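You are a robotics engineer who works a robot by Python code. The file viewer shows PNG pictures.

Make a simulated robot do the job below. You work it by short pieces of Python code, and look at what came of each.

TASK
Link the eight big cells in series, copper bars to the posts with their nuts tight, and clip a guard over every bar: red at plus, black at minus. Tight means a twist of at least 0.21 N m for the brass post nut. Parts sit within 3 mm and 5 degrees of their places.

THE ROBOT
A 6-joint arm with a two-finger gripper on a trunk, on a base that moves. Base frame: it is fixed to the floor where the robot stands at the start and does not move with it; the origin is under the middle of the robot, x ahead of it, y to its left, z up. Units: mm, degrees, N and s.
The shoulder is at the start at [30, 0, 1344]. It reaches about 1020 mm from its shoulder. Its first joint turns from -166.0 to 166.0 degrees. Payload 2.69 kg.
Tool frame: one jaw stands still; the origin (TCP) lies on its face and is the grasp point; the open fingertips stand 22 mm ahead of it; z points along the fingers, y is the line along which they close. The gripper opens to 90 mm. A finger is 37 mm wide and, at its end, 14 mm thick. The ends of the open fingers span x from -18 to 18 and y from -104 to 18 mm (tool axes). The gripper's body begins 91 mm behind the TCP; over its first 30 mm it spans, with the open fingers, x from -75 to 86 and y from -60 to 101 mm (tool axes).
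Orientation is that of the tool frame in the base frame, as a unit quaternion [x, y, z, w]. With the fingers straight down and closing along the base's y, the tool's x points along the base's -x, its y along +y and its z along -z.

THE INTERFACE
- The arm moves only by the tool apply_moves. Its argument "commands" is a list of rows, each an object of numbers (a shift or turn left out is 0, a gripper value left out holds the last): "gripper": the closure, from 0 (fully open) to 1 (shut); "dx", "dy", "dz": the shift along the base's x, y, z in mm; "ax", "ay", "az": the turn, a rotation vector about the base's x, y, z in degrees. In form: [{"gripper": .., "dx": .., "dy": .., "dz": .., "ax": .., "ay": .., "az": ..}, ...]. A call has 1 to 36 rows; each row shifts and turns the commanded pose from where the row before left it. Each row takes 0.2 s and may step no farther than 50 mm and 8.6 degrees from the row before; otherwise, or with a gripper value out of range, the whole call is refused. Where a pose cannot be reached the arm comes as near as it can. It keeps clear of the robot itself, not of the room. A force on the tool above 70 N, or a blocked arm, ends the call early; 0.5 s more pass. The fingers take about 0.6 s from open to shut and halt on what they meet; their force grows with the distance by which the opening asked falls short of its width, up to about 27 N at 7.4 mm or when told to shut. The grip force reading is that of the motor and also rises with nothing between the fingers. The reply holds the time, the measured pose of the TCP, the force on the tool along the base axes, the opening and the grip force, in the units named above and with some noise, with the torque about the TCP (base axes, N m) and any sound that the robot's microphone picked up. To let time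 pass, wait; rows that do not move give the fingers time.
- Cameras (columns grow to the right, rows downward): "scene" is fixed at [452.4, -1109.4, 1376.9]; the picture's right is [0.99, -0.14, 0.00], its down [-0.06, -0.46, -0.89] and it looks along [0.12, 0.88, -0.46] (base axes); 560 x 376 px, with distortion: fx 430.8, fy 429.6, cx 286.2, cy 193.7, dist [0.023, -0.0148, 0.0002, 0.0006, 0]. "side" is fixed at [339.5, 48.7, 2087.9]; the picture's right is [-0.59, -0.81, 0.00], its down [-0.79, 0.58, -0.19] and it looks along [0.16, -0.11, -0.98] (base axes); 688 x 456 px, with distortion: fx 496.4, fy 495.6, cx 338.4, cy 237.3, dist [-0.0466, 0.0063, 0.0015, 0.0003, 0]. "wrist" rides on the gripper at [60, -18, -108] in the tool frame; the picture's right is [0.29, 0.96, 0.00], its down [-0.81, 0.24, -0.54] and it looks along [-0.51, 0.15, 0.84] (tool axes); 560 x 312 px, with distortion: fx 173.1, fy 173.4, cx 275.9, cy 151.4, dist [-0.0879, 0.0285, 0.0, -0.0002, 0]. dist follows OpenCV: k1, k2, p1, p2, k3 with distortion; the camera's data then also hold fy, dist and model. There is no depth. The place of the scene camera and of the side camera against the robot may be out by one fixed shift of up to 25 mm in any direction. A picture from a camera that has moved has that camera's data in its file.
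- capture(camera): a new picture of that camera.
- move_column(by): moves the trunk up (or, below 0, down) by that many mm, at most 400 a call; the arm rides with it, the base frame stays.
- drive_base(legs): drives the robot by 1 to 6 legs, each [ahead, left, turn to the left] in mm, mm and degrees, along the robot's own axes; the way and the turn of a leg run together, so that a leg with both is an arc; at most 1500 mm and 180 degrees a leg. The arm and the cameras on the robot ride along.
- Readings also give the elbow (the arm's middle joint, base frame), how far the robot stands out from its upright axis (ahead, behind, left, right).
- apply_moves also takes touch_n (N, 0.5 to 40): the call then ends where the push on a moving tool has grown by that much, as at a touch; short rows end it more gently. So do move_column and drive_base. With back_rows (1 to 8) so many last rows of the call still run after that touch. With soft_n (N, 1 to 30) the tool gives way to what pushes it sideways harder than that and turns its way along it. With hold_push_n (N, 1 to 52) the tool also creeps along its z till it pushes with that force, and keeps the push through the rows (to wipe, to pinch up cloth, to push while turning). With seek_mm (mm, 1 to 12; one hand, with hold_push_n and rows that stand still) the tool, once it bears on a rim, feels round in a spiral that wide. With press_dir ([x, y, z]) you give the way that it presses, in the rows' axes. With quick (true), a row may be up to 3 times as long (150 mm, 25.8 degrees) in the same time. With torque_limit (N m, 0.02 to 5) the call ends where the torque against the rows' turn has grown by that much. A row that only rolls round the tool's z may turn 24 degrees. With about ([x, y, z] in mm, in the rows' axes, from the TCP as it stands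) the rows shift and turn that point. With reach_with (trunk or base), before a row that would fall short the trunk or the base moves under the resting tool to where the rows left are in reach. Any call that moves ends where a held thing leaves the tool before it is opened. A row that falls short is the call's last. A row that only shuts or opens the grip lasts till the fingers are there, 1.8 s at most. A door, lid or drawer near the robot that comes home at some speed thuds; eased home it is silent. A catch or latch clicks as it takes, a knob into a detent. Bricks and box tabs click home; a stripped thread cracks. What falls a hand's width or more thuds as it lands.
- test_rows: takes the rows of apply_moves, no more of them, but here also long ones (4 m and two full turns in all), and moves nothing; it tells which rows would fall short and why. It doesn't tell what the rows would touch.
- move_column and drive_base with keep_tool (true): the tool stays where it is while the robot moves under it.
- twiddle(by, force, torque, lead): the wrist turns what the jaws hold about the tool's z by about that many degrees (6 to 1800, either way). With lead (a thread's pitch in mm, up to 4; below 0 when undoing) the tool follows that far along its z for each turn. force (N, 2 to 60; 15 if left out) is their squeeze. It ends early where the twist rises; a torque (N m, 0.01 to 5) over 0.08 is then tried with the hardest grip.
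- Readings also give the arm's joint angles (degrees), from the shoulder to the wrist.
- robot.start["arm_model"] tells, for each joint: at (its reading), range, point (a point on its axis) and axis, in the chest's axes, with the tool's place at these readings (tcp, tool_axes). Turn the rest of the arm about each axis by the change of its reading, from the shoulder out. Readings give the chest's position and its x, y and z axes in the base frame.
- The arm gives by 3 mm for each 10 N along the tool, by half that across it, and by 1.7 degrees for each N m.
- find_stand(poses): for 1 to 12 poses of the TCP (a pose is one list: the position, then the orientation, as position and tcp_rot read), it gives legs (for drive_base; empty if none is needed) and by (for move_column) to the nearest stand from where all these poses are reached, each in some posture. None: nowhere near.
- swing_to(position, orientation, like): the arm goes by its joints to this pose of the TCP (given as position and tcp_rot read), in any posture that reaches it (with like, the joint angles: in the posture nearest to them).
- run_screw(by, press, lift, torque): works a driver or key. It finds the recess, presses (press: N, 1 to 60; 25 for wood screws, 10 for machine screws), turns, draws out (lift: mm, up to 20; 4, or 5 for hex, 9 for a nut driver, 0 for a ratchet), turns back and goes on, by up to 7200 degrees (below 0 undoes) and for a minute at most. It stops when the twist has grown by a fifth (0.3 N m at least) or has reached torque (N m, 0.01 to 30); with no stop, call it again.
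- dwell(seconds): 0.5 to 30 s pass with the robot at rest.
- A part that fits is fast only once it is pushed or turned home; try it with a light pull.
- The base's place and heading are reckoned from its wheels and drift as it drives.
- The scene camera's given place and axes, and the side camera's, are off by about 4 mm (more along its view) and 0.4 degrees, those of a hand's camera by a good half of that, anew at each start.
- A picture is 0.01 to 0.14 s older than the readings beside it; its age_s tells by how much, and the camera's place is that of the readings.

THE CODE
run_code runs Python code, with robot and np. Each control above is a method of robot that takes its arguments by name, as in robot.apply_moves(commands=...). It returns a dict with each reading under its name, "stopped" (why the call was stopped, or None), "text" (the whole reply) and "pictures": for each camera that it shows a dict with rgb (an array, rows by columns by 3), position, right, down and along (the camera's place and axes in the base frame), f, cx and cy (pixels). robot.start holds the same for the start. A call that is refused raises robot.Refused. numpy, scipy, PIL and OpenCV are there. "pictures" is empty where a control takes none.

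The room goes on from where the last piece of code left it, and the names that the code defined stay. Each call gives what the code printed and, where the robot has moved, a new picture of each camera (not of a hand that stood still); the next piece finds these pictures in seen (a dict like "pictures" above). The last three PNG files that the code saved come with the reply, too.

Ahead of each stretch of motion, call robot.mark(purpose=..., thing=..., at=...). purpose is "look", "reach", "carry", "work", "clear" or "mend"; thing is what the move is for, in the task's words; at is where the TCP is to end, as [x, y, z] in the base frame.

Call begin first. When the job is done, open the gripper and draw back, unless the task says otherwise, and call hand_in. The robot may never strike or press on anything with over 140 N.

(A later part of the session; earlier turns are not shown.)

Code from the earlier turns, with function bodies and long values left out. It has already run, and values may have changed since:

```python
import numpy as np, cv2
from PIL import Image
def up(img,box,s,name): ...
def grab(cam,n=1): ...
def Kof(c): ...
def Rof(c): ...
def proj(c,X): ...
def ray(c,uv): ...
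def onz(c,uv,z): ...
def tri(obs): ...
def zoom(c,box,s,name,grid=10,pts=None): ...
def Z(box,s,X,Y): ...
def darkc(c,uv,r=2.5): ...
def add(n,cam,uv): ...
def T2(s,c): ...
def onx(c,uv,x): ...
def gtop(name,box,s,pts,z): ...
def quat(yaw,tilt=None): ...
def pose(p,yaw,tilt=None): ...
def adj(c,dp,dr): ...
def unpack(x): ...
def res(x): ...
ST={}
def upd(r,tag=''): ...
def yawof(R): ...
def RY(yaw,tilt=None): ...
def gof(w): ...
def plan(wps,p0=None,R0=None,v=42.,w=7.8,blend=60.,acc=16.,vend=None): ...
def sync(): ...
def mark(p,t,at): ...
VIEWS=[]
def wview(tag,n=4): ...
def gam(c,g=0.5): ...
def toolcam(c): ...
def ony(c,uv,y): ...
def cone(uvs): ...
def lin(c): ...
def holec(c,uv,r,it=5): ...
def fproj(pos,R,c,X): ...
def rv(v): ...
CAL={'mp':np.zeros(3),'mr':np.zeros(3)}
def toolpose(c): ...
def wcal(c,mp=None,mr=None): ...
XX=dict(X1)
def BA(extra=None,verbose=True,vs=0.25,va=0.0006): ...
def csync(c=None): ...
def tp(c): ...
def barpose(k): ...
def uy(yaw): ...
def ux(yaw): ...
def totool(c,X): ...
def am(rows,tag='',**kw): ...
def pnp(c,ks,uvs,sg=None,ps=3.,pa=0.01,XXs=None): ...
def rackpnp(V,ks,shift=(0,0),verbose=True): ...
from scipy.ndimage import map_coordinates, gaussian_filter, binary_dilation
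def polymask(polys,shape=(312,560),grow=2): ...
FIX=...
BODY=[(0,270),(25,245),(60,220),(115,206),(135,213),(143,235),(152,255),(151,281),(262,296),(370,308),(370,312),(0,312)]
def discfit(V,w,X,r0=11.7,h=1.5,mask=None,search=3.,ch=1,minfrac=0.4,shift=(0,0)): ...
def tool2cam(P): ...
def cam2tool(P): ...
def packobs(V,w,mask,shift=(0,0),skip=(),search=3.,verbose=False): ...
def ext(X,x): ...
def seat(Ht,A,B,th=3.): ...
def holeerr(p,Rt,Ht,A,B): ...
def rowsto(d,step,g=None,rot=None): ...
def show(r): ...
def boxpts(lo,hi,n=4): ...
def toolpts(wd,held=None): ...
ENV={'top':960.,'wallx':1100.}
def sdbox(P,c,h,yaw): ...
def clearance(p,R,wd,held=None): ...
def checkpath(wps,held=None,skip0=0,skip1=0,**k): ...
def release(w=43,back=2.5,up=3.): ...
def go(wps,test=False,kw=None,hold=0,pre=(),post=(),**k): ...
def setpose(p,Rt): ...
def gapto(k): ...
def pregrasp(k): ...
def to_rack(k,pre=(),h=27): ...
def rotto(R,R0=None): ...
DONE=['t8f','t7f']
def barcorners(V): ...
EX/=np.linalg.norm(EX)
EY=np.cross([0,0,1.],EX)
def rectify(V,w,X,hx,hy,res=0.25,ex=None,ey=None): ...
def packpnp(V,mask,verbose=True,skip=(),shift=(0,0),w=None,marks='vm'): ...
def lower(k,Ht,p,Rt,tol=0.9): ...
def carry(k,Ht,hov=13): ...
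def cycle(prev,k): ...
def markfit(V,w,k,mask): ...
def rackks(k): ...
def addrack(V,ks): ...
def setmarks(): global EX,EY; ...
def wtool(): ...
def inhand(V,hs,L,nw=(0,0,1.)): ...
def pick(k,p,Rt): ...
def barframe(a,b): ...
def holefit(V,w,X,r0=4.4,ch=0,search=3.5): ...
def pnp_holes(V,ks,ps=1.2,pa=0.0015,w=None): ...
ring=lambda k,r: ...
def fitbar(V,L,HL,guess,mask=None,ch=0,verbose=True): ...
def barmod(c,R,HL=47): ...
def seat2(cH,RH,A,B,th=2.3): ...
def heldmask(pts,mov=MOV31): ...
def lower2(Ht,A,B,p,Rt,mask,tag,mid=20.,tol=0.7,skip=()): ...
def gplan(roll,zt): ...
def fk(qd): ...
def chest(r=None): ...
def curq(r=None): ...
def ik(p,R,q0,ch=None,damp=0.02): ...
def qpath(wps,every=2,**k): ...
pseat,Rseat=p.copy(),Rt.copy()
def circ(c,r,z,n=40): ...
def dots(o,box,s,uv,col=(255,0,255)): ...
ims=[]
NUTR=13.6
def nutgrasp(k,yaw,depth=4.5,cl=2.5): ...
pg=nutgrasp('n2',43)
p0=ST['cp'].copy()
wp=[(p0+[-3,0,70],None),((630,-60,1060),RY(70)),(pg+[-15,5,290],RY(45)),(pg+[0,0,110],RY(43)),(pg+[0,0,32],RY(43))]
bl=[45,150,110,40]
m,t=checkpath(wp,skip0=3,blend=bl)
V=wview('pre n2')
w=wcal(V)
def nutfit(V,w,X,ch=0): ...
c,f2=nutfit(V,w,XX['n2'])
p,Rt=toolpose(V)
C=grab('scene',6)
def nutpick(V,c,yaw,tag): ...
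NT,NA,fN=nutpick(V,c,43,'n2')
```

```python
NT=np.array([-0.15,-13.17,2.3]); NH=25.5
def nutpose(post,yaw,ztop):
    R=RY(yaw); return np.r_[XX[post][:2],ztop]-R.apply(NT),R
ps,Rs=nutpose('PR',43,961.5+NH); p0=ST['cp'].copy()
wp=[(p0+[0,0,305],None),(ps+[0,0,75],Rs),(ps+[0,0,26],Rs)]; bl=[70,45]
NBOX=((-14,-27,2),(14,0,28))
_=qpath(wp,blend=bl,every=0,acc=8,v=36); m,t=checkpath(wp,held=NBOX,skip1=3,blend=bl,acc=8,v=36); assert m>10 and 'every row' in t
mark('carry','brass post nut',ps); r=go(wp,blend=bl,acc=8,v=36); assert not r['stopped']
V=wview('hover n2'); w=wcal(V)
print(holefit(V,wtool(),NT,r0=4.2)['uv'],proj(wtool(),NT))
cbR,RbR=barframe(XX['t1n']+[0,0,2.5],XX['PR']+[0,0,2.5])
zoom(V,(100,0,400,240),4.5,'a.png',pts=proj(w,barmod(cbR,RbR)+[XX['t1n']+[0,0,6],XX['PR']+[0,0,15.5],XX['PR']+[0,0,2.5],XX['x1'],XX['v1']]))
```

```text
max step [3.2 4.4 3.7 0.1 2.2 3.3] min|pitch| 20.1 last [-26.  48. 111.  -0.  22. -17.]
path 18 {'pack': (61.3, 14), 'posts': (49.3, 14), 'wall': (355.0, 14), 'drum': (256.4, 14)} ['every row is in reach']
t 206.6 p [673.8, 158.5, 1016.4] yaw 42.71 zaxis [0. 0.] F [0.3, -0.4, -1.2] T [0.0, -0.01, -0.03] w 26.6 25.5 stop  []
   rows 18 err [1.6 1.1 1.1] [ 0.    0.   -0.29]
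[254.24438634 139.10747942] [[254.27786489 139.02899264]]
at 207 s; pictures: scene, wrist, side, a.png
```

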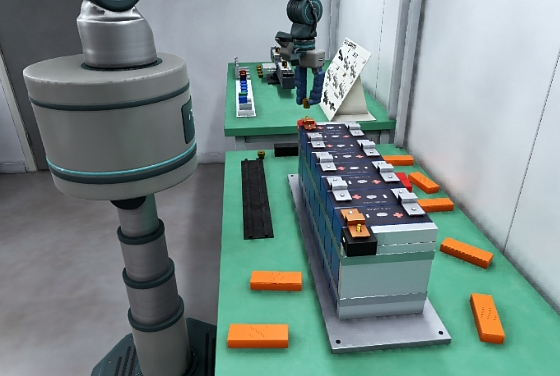

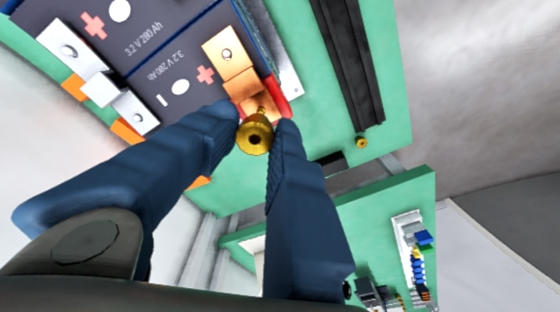

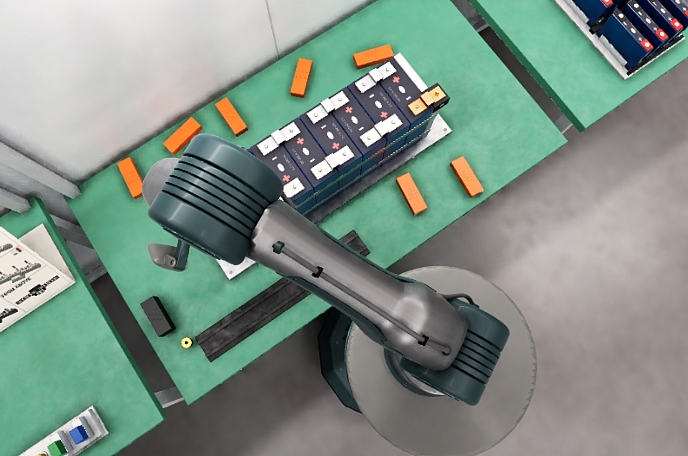

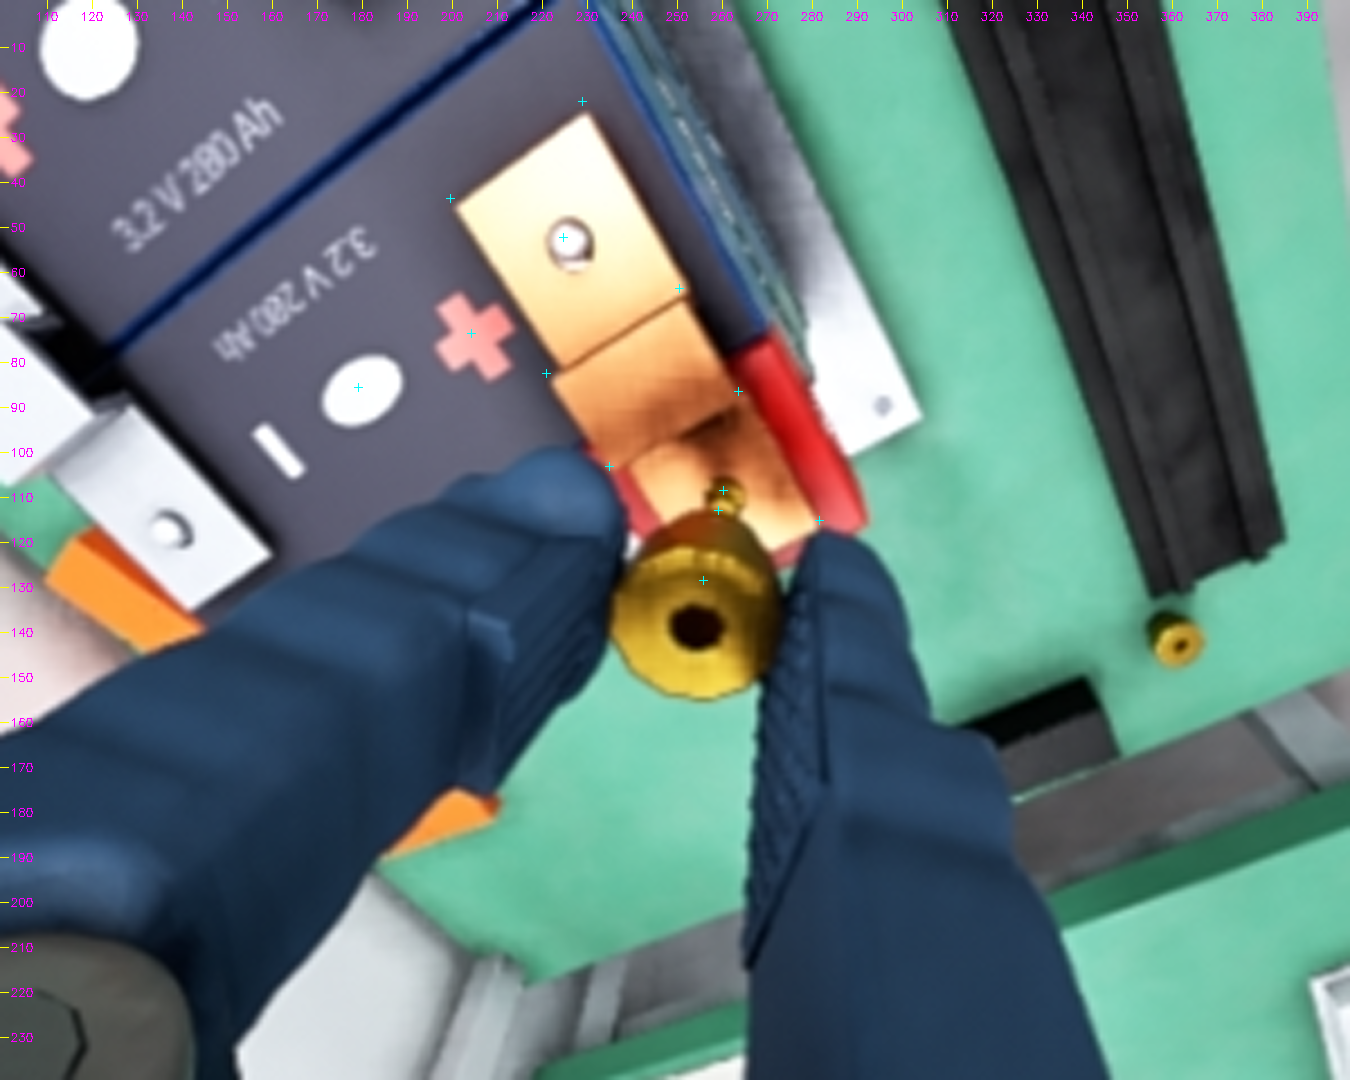

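```python
MOV26=[(0,212),(110,160),(143,139),(170,122),(190,111),(203,104),(213,101),(224,98),(235,102),(240,115),(238,140),(222,158),(208,178),(199,176),(175,200),(150,225),(150,260),(0,280)]
MN=heldmask(np.vstack([circ(NT,14,NT[2]),circ(NT,14,NT[2]+14)]),MOV26)
def nuterr(p,Rt,post):
    b=p+Rt@(NT-NH*NA); e=b-XX[post]; print('nut foot - post',e.round(2)); return e
def nutlower(V,post):
    p,Rt,q,D=packpnp(V,MN,skip=DONE); e=nuterr(p,Rt,post); setpose(p,Rt)
    r=am(rowsto([-e[0],-e[1],-(e[2]-19.5)],6))
    V=wview('hover2 nut'); p,Rt,q,D=packpnp(V,MN,skip=DONE); e=nuterr(p,Rt,post); setpose(p,Rt)
    r=am(rowsto([-e[0]*.8,-e[1]*.8,-1],3)+rowsto([0,0,-15],1.2),touch_n=3.5)
    V=wview('on post'); p,Rt,q,D=packpnp(V,MN,skip=DONE); e=nuterr(p,Rt,post); setpose(p,Rt)
    print(holefit(V,wtool(),NT,r0=4.2)['uv'],proj(wtool(),NT))
    zoom(V,(150,20,350,200),6,'a.png',pts=proj(q,[XX[k] for k in D]))
    return V,p,Rt
V,p,Rt=nutlower(V,'PR')
C=grab('scene',6); zoom(C,(285,85,335,140),18,'b.png')
```

```text
pnp [ 674.27  156.48 1012.33] yaw 43.07 [ 0.0006 -0.0004] e [ 2.39 -1.71 -3.68] [0.02 0.04 0.11] rms 0.23 v1 x1 m1
nut foot - post [ 2.   -0.88 38.54]
t 207.8 p [673.0, 158.1, 995.4] yaw 42.71 zaxis [0. 0.] F [-0.1, -0.1, -1.5] T [0.01, 0.05, -0.02] w 26.6 25.8 stop  []
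   cam tool [670.77 157.73 996.3 ] yaw 42.89 [ 0.0014 -0.0009]
pnp [674.52 156.99 991.43] yaw 43.04 [ 0.0007 -0.0003] e [ 3.76 -0.74 -4.87] [0.03 0.04 0.15] rms 0.35 v1 x1 m1
nut foot - post [ 2.25 -0.38 17.64]
t 210.0 p [670.2, 158.3, 989.1] yaw 42.71 zaxis [0. 0.] F [-0.4, 1.7, -1.1] T [0.0, 0.0, 0.01] w 26.6 24.9 stop stopped in row 9: the force on the tool changed by as much as was asked; the commanded pose now lies on the ro []
   cam tool [669.05 157.98 988.5 ] yaw 42.71 [ 0.0007 -0.0022]
pnp [675.53 156.49 979.59] yaw 43.08 [-0.0006 -0.0011] e [ 6.48 -1.49 -8.91] [0.07 0.08 0.37] rms 0.69 v1 x1 m1
nut foot - post [ 3.23 -0.89  5.8 ]
[254.24961787 139.10799447] [[254.27786489 139.02899264]]
at 210 s; pictures: scene, wrist, side, a.png, b.png
```

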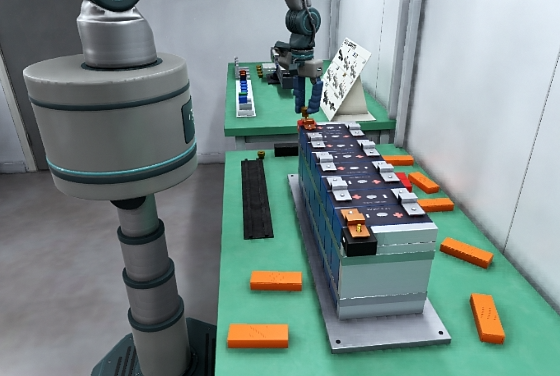

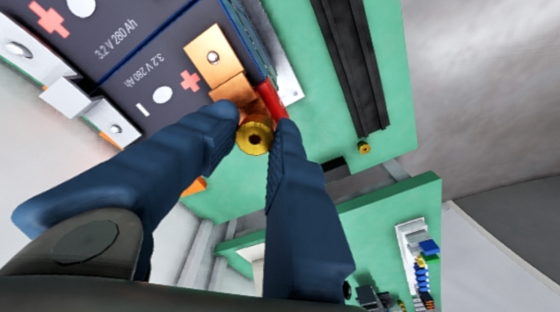

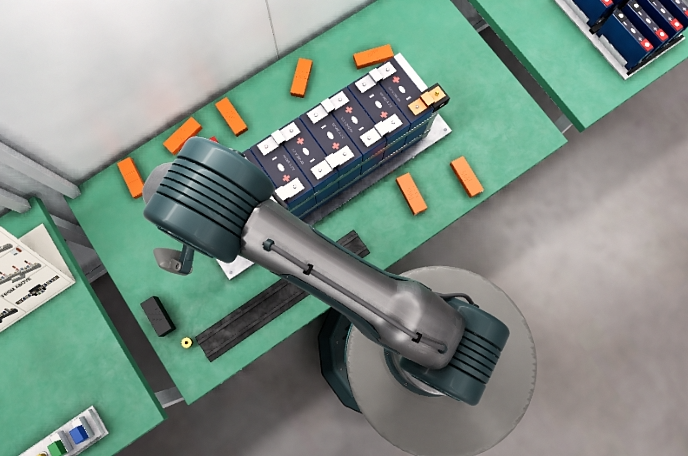

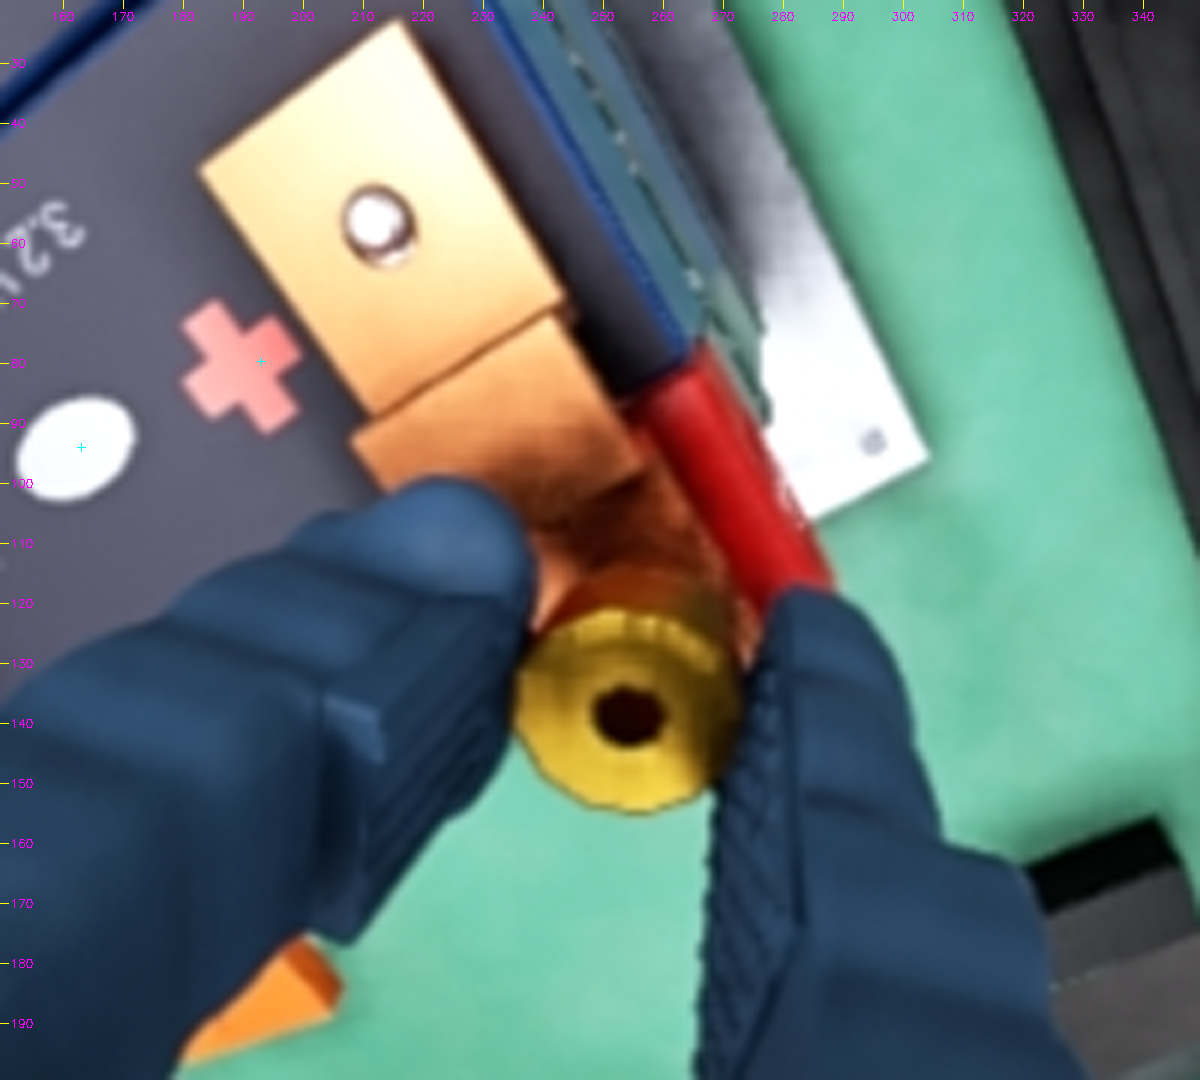

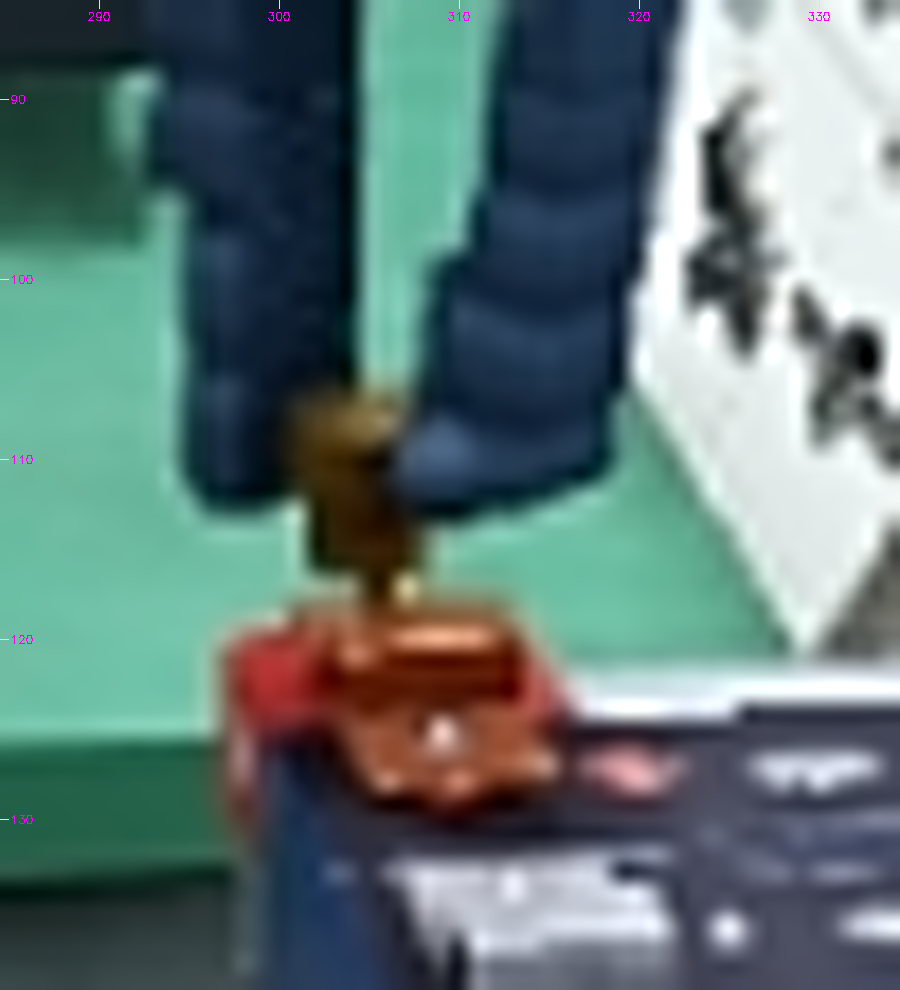

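```python
def markfit(V,w,k,mask):
    X=XX[k].copy(); hx,hy={'v':(15,11),'x':(12.5,12.5),'m':(6.5,11)}[k[0]]
    if (X-w['position'])@w['along']<40: return None
    for it in range(3):
        im,A,B,uv=rectify(V,w,X,hx,hy,0.5)
        if im.min()<0: return None
        mk=mask[uv[:,1].round().astype(int),uv[:,0].round().astype(int)].reshape(A.shape)
        if mk.mean()>(0.03 if k[0]!='x' else 0.15): return None
        if k[0]=='x':
            cu=binary_dilation((im[...,1]-im[...,2])>14,iterations=3)
            g=np.where(cu,0,im[...,0]-im[...,1])
        else: g=im[...,1]
        bg=np.median(np.r_[g[0],g[-1],g[:,0],g[:,-1]]); top=np.percentile(g,97 if k[0]!='x' else 85)
        if top-bg<35: return None
        wt=np.clip((g-bg)/(top-bg)*2-0.5,0,1)
        if k[0]=='x' and (wt*binary_dilation(mk|cu,iterations=1)).sum()>0.01*wt.sum(): return None
        X=X+(wt*A).sum()/wt.sum()*EX+(wt*B).sum()/wt.sum()*EY
    if max(wt[0].max(),wt[-1].max(),wt[:,0].max(),wt[:,-1].max())>0.5: return None
    u=proj(w,[X,X+EX,X+EY]); sc=min(np.linalg.norm(u[1]-u[0]),np.linalg.norm(u[2]-u[0]))
    if sc<0.3: return None
    return dict(uv=u[0],X=X,area=wt.sum()*0.25,sg=0.12 if sc>0.5 else 0.2)
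for V_ in VIEWS[-3:]:
    p,Rt,q,D=packpnp(V_,MN,skip=DONE); nuterr(p,Rt,'PR')
zoom(V,(130,20,330,200),6,'a.png',pts=proj(q,[XX[k] for k in D]+[XX['t1n']+[0,0,6],XX['p1n']]+barmod(cbR,RbR)))
```

```text
pnp [ 672.69  156.99 1014.71] yaw 42.97 [ 0.0009 -0.0006] e [ 0.8  -1.19 -1.29] [0.   0.02 0.02] rms 0.06 v1 x1 m1
nut foot - post [ 0.41 -0.39 40.93]
pnp [671.47 157.86 995.5 ] yaw 42.89 [ 0.0013 -0.0007] e [ 0.7   0.13 -0.8 ] [0.01 0.01 0.01] rms 0.05 v1 x1 m1
nut foot - post [-0.81  0.46 21.72]
pnp [669.06 158.32 987.73] yaw 42.78 [ 0.0005 -0.0021] e [ 0.01  0.33 -0.77] [0.01 0.01 0.07] rms 0.07 v1 x1 m1
nut foot - post [-3.26  0.86 13.95]
at 210 s; pictures: a.png
```

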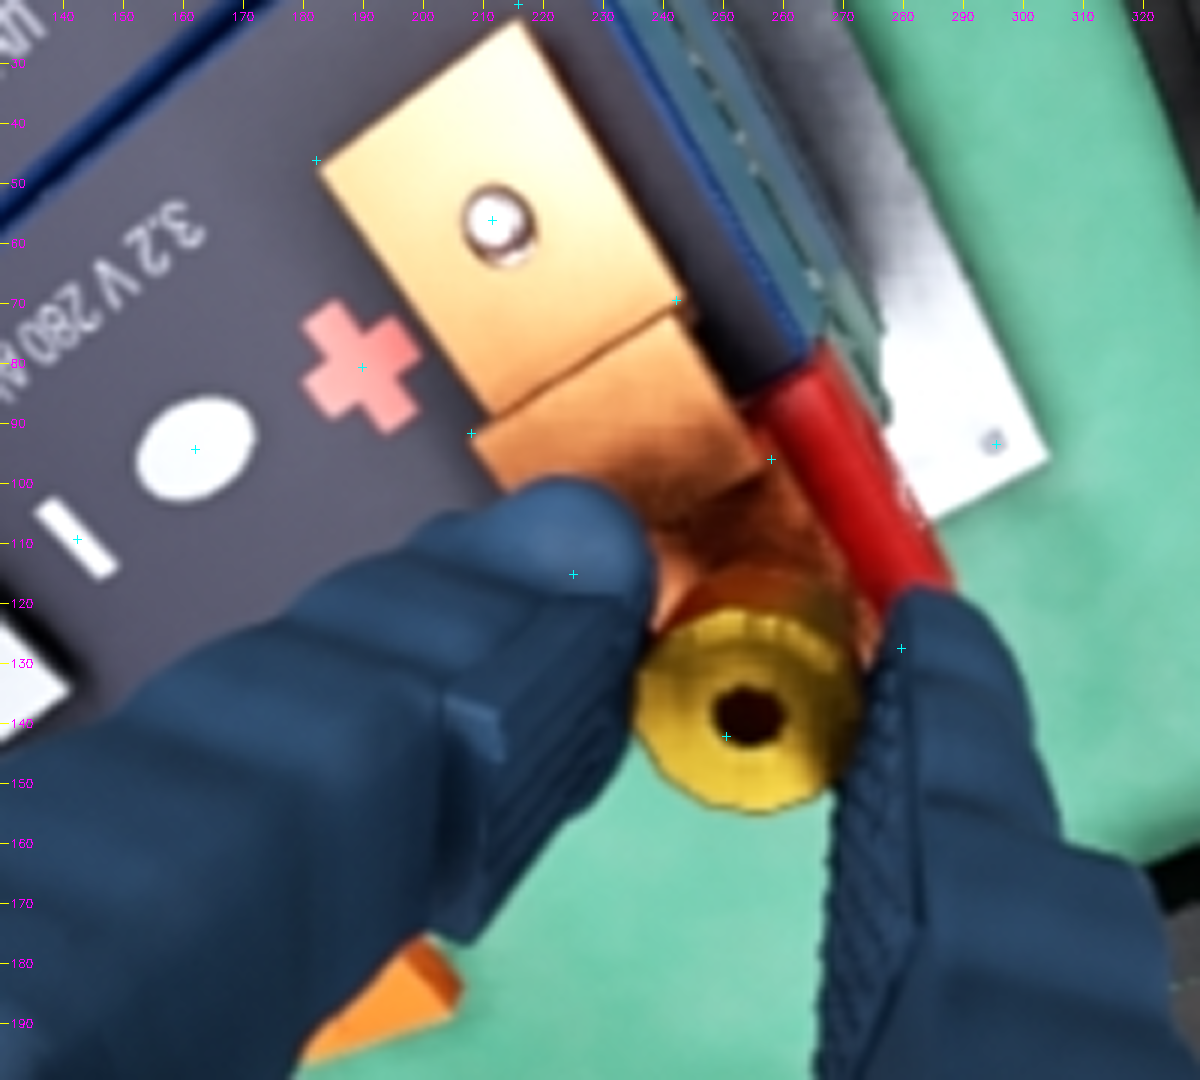

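```python
mark('mend','brass post nut',ps)
r=am(rowsto([0.3,0,2],3)+rowsto([2.9,-0.85,0.3],2))
V=wview('hover3 nut'); p,Rt,q,D=packpnp(V,MN,skip=DONE); e=nuterr(p,Rt,'PR'); setpose(p,Rt)
assert np.abs(e[:2]).max()<1.5
r=am(rowsto([-e[0]*.7,-e[1]*.7,-0.5],3)+rowsto([0,0,-14],1.2),touch_n=4)
V=wview('on post'); p,Rt,q,D=packpnp(V,MN,skip=DONE); e=nuterr(p,Rt,'PR'); setpose(p,Rt)
print(holefit(V,wtool(),NT,r0=4.2)['uv'],proj(wtool(),NT))
zoom(V,(150,20,350,200),6,'a.png',pts=proj(q,[XX[k] for k in D]))
C=grab('scene',6); zoom(C,(285,85,335,140),18,'b.png')
```

```text
t 210.9 p [673.6, 157.6, 991.9] yaw 42.71 zaxis [0. 0.] F [0.7, -0.8, -0.8] T [-0.04, 0.0, 0.03] w 26.6 25.3 stop  []
   cam tool [671.81 158.17 991.71] yaw 42.79 [ 0.0019 -0.001 ]
pnp [672.19 157.02 990.18] yaw 42.85 [ 0.0015 -0.0008] e [ 0.38 -1.15 -1.53] [0.01 0.02 0.06] rms 0.07 v1 x1 m1
nut foot - post [-0.09 -0.39 16.4 ]
t 213.3 p [673.7, 157.8, 982.1] yaw 42.71 zaxis [0. 0.] F [2.0, -1.5, -2.1] T [0.05, 0.0, 0.03] w 26.6 25.6 stop stopped in row 9: the force on the tool changed by as much as was asked; the commanded pose now lies on the ro []
   cam tool [673.23 158.06 982.96] yaw 42.91 [-0.0015  0.0002]
pnp [672.74 157.21 981.27] yaw 42.96 [-0.0019  0.0004] e [-0.49 -0.85 -1.7 ] [0.01 0.02 0.06] rms 0.09 v1 x1 m1
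nut foot - post [ 0.39 -0.15  7.45]
[254.27186506 138.9829794 ] [[254.27786489 139.02899264]]
at 213 s; pictures: scene, wrist, side, a.png, b.png
```

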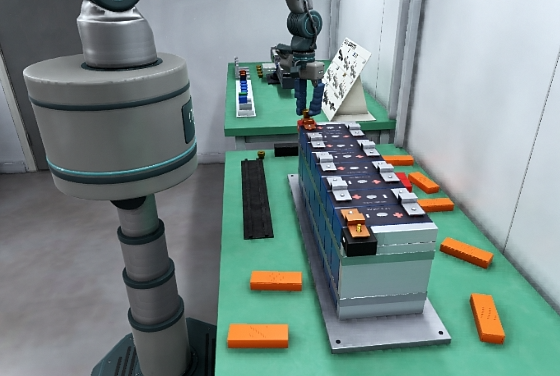

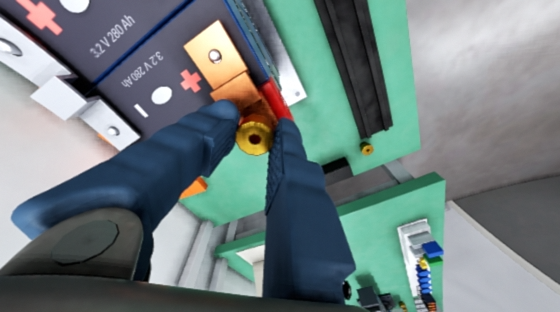

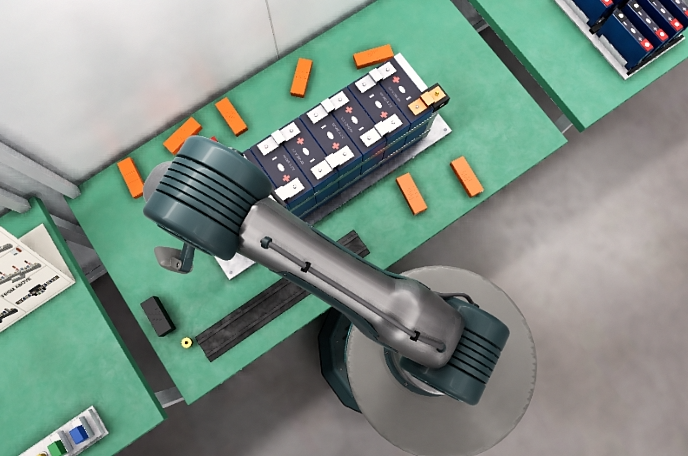

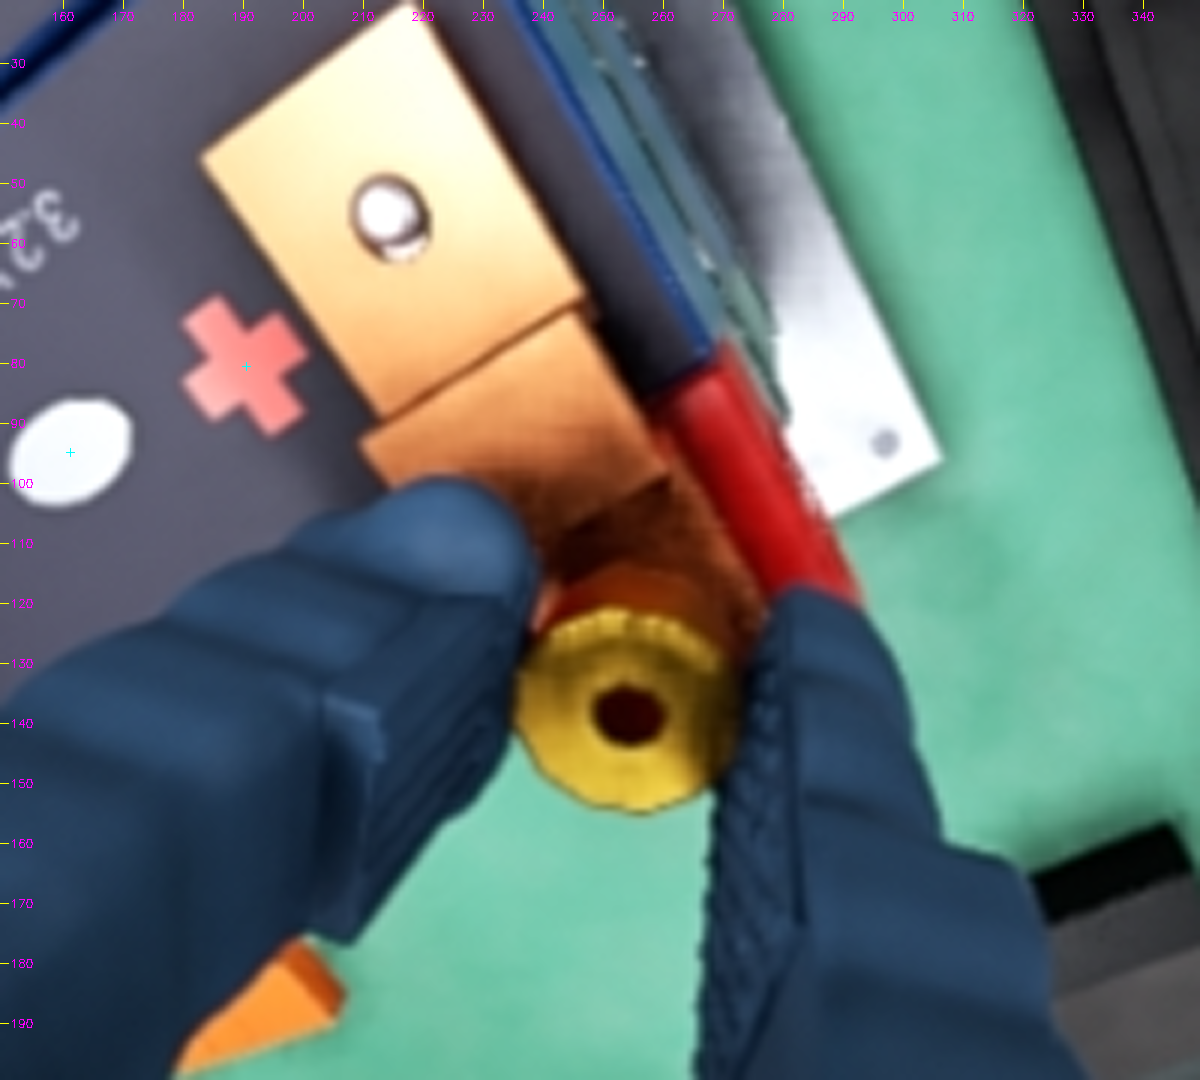

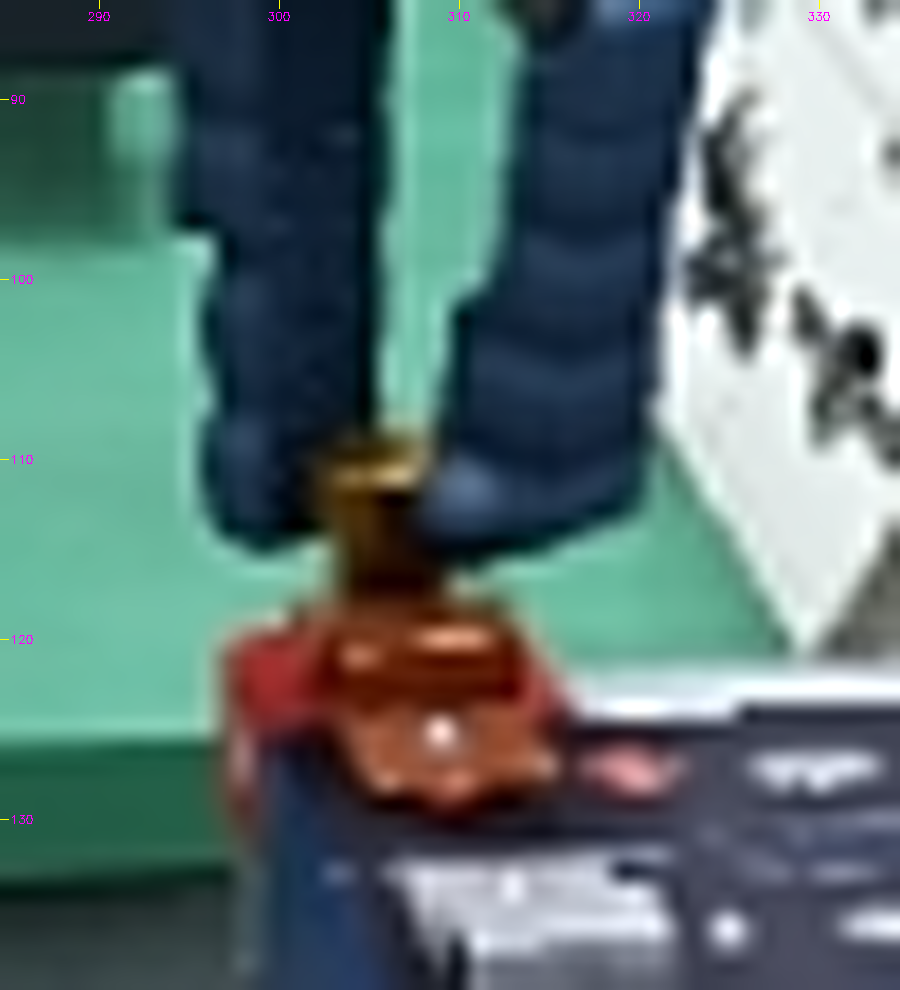

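```python
import inspect
print(ST['cp'], yawof(ST['cR']) if True else None, ST['g'])
show(ST['r'])
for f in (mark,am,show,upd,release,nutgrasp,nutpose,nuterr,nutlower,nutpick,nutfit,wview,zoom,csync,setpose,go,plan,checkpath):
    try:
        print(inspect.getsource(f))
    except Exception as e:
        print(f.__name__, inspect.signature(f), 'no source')
print(ST['r']['text'])
```

```text
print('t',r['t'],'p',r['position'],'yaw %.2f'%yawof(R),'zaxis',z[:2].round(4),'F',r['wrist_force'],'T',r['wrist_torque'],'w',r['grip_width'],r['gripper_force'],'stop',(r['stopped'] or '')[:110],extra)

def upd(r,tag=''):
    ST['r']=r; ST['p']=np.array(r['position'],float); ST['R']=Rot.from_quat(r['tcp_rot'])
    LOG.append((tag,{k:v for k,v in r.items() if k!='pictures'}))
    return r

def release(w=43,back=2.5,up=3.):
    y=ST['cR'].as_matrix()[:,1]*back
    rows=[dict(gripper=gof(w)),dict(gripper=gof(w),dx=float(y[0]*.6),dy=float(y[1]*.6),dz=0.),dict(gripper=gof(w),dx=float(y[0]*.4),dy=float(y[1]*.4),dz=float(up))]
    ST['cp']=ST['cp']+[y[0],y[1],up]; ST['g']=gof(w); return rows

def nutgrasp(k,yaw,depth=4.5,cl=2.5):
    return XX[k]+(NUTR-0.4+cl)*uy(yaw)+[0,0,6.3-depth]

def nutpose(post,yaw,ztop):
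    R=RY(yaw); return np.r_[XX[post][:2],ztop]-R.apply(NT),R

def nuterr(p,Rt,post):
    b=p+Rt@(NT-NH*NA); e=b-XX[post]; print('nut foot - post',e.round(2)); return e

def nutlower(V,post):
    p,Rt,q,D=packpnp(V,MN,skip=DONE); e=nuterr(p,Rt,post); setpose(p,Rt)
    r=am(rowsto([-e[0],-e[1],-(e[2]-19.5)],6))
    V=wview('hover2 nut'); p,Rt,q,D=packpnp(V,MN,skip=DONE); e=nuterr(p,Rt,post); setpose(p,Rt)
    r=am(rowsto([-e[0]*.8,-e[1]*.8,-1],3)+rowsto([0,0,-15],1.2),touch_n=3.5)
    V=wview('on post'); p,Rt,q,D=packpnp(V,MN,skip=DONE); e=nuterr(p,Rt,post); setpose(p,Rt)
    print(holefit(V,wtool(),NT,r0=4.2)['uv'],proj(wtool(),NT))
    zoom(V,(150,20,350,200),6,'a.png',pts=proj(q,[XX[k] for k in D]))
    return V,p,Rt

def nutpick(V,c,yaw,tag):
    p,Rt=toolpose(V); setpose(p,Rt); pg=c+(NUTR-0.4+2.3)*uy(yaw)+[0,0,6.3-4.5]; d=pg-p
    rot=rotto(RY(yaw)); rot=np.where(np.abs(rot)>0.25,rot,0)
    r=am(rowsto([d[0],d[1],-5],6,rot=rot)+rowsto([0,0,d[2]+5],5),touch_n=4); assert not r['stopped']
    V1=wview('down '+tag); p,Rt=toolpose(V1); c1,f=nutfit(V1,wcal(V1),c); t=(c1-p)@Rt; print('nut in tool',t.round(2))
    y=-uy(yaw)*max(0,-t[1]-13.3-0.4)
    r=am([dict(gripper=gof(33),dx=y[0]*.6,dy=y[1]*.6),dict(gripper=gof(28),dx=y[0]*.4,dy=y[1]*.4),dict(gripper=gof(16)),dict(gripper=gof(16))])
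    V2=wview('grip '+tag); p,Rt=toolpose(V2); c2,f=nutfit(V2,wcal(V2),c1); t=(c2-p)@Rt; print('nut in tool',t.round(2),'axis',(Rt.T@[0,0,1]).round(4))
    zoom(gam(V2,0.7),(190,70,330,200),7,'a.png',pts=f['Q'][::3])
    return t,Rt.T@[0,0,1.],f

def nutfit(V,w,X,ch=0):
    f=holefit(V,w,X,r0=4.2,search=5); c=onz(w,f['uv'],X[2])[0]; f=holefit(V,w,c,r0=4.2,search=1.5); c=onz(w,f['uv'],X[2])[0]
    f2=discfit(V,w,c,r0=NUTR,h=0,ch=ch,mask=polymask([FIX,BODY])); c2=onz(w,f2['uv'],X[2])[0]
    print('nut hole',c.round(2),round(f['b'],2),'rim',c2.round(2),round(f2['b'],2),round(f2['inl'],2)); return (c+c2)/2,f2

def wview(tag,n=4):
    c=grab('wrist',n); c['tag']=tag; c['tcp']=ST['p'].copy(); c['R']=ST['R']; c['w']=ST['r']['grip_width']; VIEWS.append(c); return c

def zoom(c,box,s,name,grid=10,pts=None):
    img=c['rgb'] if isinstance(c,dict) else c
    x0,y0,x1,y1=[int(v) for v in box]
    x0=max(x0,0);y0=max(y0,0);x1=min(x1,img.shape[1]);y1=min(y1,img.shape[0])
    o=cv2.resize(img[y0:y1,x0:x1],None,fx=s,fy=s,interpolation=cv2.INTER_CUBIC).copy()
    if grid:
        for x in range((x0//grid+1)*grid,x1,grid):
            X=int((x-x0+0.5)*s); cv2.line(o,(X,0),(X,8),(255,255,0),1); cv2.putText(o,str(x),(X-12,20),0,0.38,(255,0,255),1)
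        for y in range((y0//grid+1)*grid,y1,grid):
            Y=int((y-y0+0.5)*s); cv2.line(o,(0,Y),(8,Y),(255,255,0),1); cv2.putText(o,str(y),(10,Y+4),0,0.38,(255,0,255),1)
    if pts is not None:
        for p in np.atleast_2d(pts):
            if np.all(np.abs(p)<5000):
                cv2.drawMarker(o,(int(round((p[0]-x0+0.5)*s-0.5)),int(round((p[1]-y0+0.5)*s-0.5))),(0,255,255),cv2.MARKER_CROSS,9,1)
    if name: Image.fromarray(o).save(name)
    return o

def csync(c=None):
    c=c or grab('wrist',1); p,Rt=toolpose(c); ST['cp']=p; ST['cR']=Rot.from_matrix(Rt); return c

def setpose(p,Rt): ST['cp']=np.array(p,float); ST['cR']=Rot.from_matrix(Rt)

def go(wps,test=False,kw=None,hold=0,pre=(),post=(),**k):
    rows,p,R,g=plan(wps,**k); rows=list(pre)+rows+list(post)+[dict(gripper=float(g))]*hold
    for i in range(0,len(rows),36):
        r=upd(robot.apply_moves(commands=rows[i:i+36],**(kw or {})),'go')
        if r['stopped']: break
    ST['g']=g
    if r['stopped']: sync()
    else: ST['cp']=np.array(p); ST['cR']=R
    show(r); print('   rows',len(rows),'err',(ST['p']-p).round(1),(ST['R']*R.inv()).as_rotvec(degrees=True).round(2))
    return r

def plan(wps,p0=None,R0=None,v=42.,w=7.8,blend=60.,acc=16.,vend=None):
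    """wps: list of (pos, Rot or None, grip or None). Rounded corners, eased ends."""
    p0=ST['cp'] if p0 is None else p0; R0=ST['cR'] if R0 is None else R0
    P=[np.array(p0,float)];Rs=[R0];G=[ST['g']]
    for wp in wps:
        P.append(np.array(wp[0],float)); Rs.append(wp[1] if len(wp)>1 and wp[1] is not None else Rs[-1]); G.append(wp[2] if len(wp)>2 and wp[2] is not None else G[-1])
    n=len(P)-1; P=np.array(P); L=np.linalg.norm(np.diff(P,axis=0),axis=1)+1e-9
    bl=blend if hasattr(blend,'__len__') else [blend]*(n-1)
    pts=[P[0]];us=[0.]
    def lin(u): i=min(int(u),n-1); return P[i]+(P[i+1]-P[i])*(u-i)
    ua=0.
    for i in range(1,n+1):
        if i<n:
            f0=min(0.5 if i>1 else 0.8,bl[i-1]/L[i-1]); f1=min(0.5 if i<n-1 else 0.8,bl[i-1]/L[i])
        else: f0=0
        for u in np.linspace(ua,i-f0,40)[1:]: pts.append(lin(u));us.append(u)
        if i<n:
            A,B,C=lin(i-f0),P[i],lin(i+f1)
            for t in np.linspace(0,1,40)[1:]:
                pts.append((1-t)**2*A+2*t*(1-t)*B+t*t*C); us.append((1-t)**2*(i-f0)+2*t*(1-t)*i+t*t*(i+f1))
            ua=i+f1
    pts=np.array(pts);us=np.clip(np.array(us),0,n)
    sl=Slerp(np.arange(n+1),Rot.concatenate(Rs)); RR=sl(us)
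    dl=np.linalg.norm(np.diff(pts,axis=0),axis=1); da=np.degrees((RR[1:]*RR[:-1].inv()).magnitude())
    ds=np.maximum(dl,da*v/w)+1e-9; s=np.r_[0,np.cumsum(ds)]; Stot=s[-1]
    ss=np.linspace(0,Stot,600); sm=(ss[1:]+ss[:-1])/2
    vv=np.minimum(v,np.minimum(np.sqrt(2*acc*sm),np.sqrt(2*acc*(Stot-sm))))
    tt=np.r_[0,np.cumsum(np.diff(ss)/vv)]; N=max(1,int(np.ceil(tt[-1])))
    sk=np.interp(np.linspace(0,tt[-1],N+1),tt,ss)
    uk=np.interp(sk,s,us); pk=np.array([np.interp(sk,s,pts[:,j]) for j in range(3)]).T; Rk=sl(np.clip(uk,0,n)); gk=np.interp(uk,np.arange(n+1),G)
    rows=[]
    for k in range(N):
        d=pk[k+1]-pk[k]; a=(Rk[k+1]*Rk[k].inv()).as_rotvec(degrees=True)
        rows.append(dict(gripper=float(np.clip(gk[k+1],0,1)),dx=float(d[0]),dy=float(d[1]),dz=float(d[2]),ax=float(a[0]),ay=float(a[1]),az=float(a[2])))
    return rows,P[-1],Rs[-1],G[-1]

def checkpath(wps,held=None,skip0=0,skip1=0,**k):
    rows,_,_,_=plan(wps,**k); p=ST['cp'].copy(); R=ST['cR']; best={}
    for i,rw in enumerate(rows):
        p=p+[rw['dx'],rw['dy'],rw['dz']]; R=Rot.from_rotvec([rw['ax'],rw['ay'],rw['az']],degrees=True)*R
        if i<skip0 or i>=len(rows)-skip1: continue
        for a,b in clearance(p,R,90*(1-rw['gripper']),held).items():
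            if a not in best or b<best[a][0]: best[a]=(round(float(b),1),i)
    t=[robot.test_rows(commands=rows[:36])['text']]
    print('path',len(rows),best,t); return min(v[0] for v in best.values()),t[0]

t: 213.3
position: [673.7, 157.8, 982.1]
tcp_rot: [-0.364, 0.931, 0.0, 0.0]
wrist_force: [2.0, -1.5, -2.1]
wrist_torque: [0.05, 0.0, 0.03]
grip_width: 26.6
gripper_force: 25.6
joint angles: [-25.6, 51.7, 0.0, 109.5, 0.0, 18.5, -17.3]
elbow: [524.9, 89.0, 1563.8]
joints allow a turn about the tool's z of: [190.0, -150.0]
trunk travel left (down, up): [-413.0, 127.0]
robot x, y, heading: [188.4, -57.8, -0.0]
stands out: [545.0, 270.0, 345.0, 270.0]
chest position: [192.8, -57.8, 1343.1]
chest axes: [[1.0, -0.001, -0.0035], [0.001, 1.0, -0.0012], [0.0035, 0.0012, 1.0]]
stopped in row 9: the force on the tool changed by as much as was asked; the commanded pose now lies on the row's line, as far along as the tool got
at 213 s; pictures: none, as the robot has not moved
```

```python
import inspect
print(ENV); print({k:np.round(v,1) for k,v in XX.items() if k[0] in 'Pn' or k in('t1n','t8n')})
V=grab('wrist',4); zoom(V,(100,0,460,260),3.5,'a.png')
S=grab('scene',4); u=proj(CAL['scene'],[XX['PR']])[0]; zoom(S,(u[0]-50,u[1]-50,u[0]+50,u[1]+30),9,'b.png')
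S=grab('side',4); u=proj(CAL['side'],[XX['PR']])[0]; zoom(S,(u[0]-70,u[1]-70,u[0]+70,u[1]+70),6,'c.png')
```

```text
{'top': 960.0, 'wallx': 1100.0, 'bias': array([ 0.6, -1.2, -0.8])}
{'n1': array([558.2, 399.7, 747.9]), 'n2': array([672. , 295.5, 747.6]), 't1n': array([679.6,  87.9, 946. ]), 't8n': array([ 664.1, -415.4,  946. ]), 'PR': array([681.3, 147.8, 946. ]), 'PB': array([ 662.4, -475.4,  946. ])}
at 213 s; pictures: a.png, b.png, c.png
```

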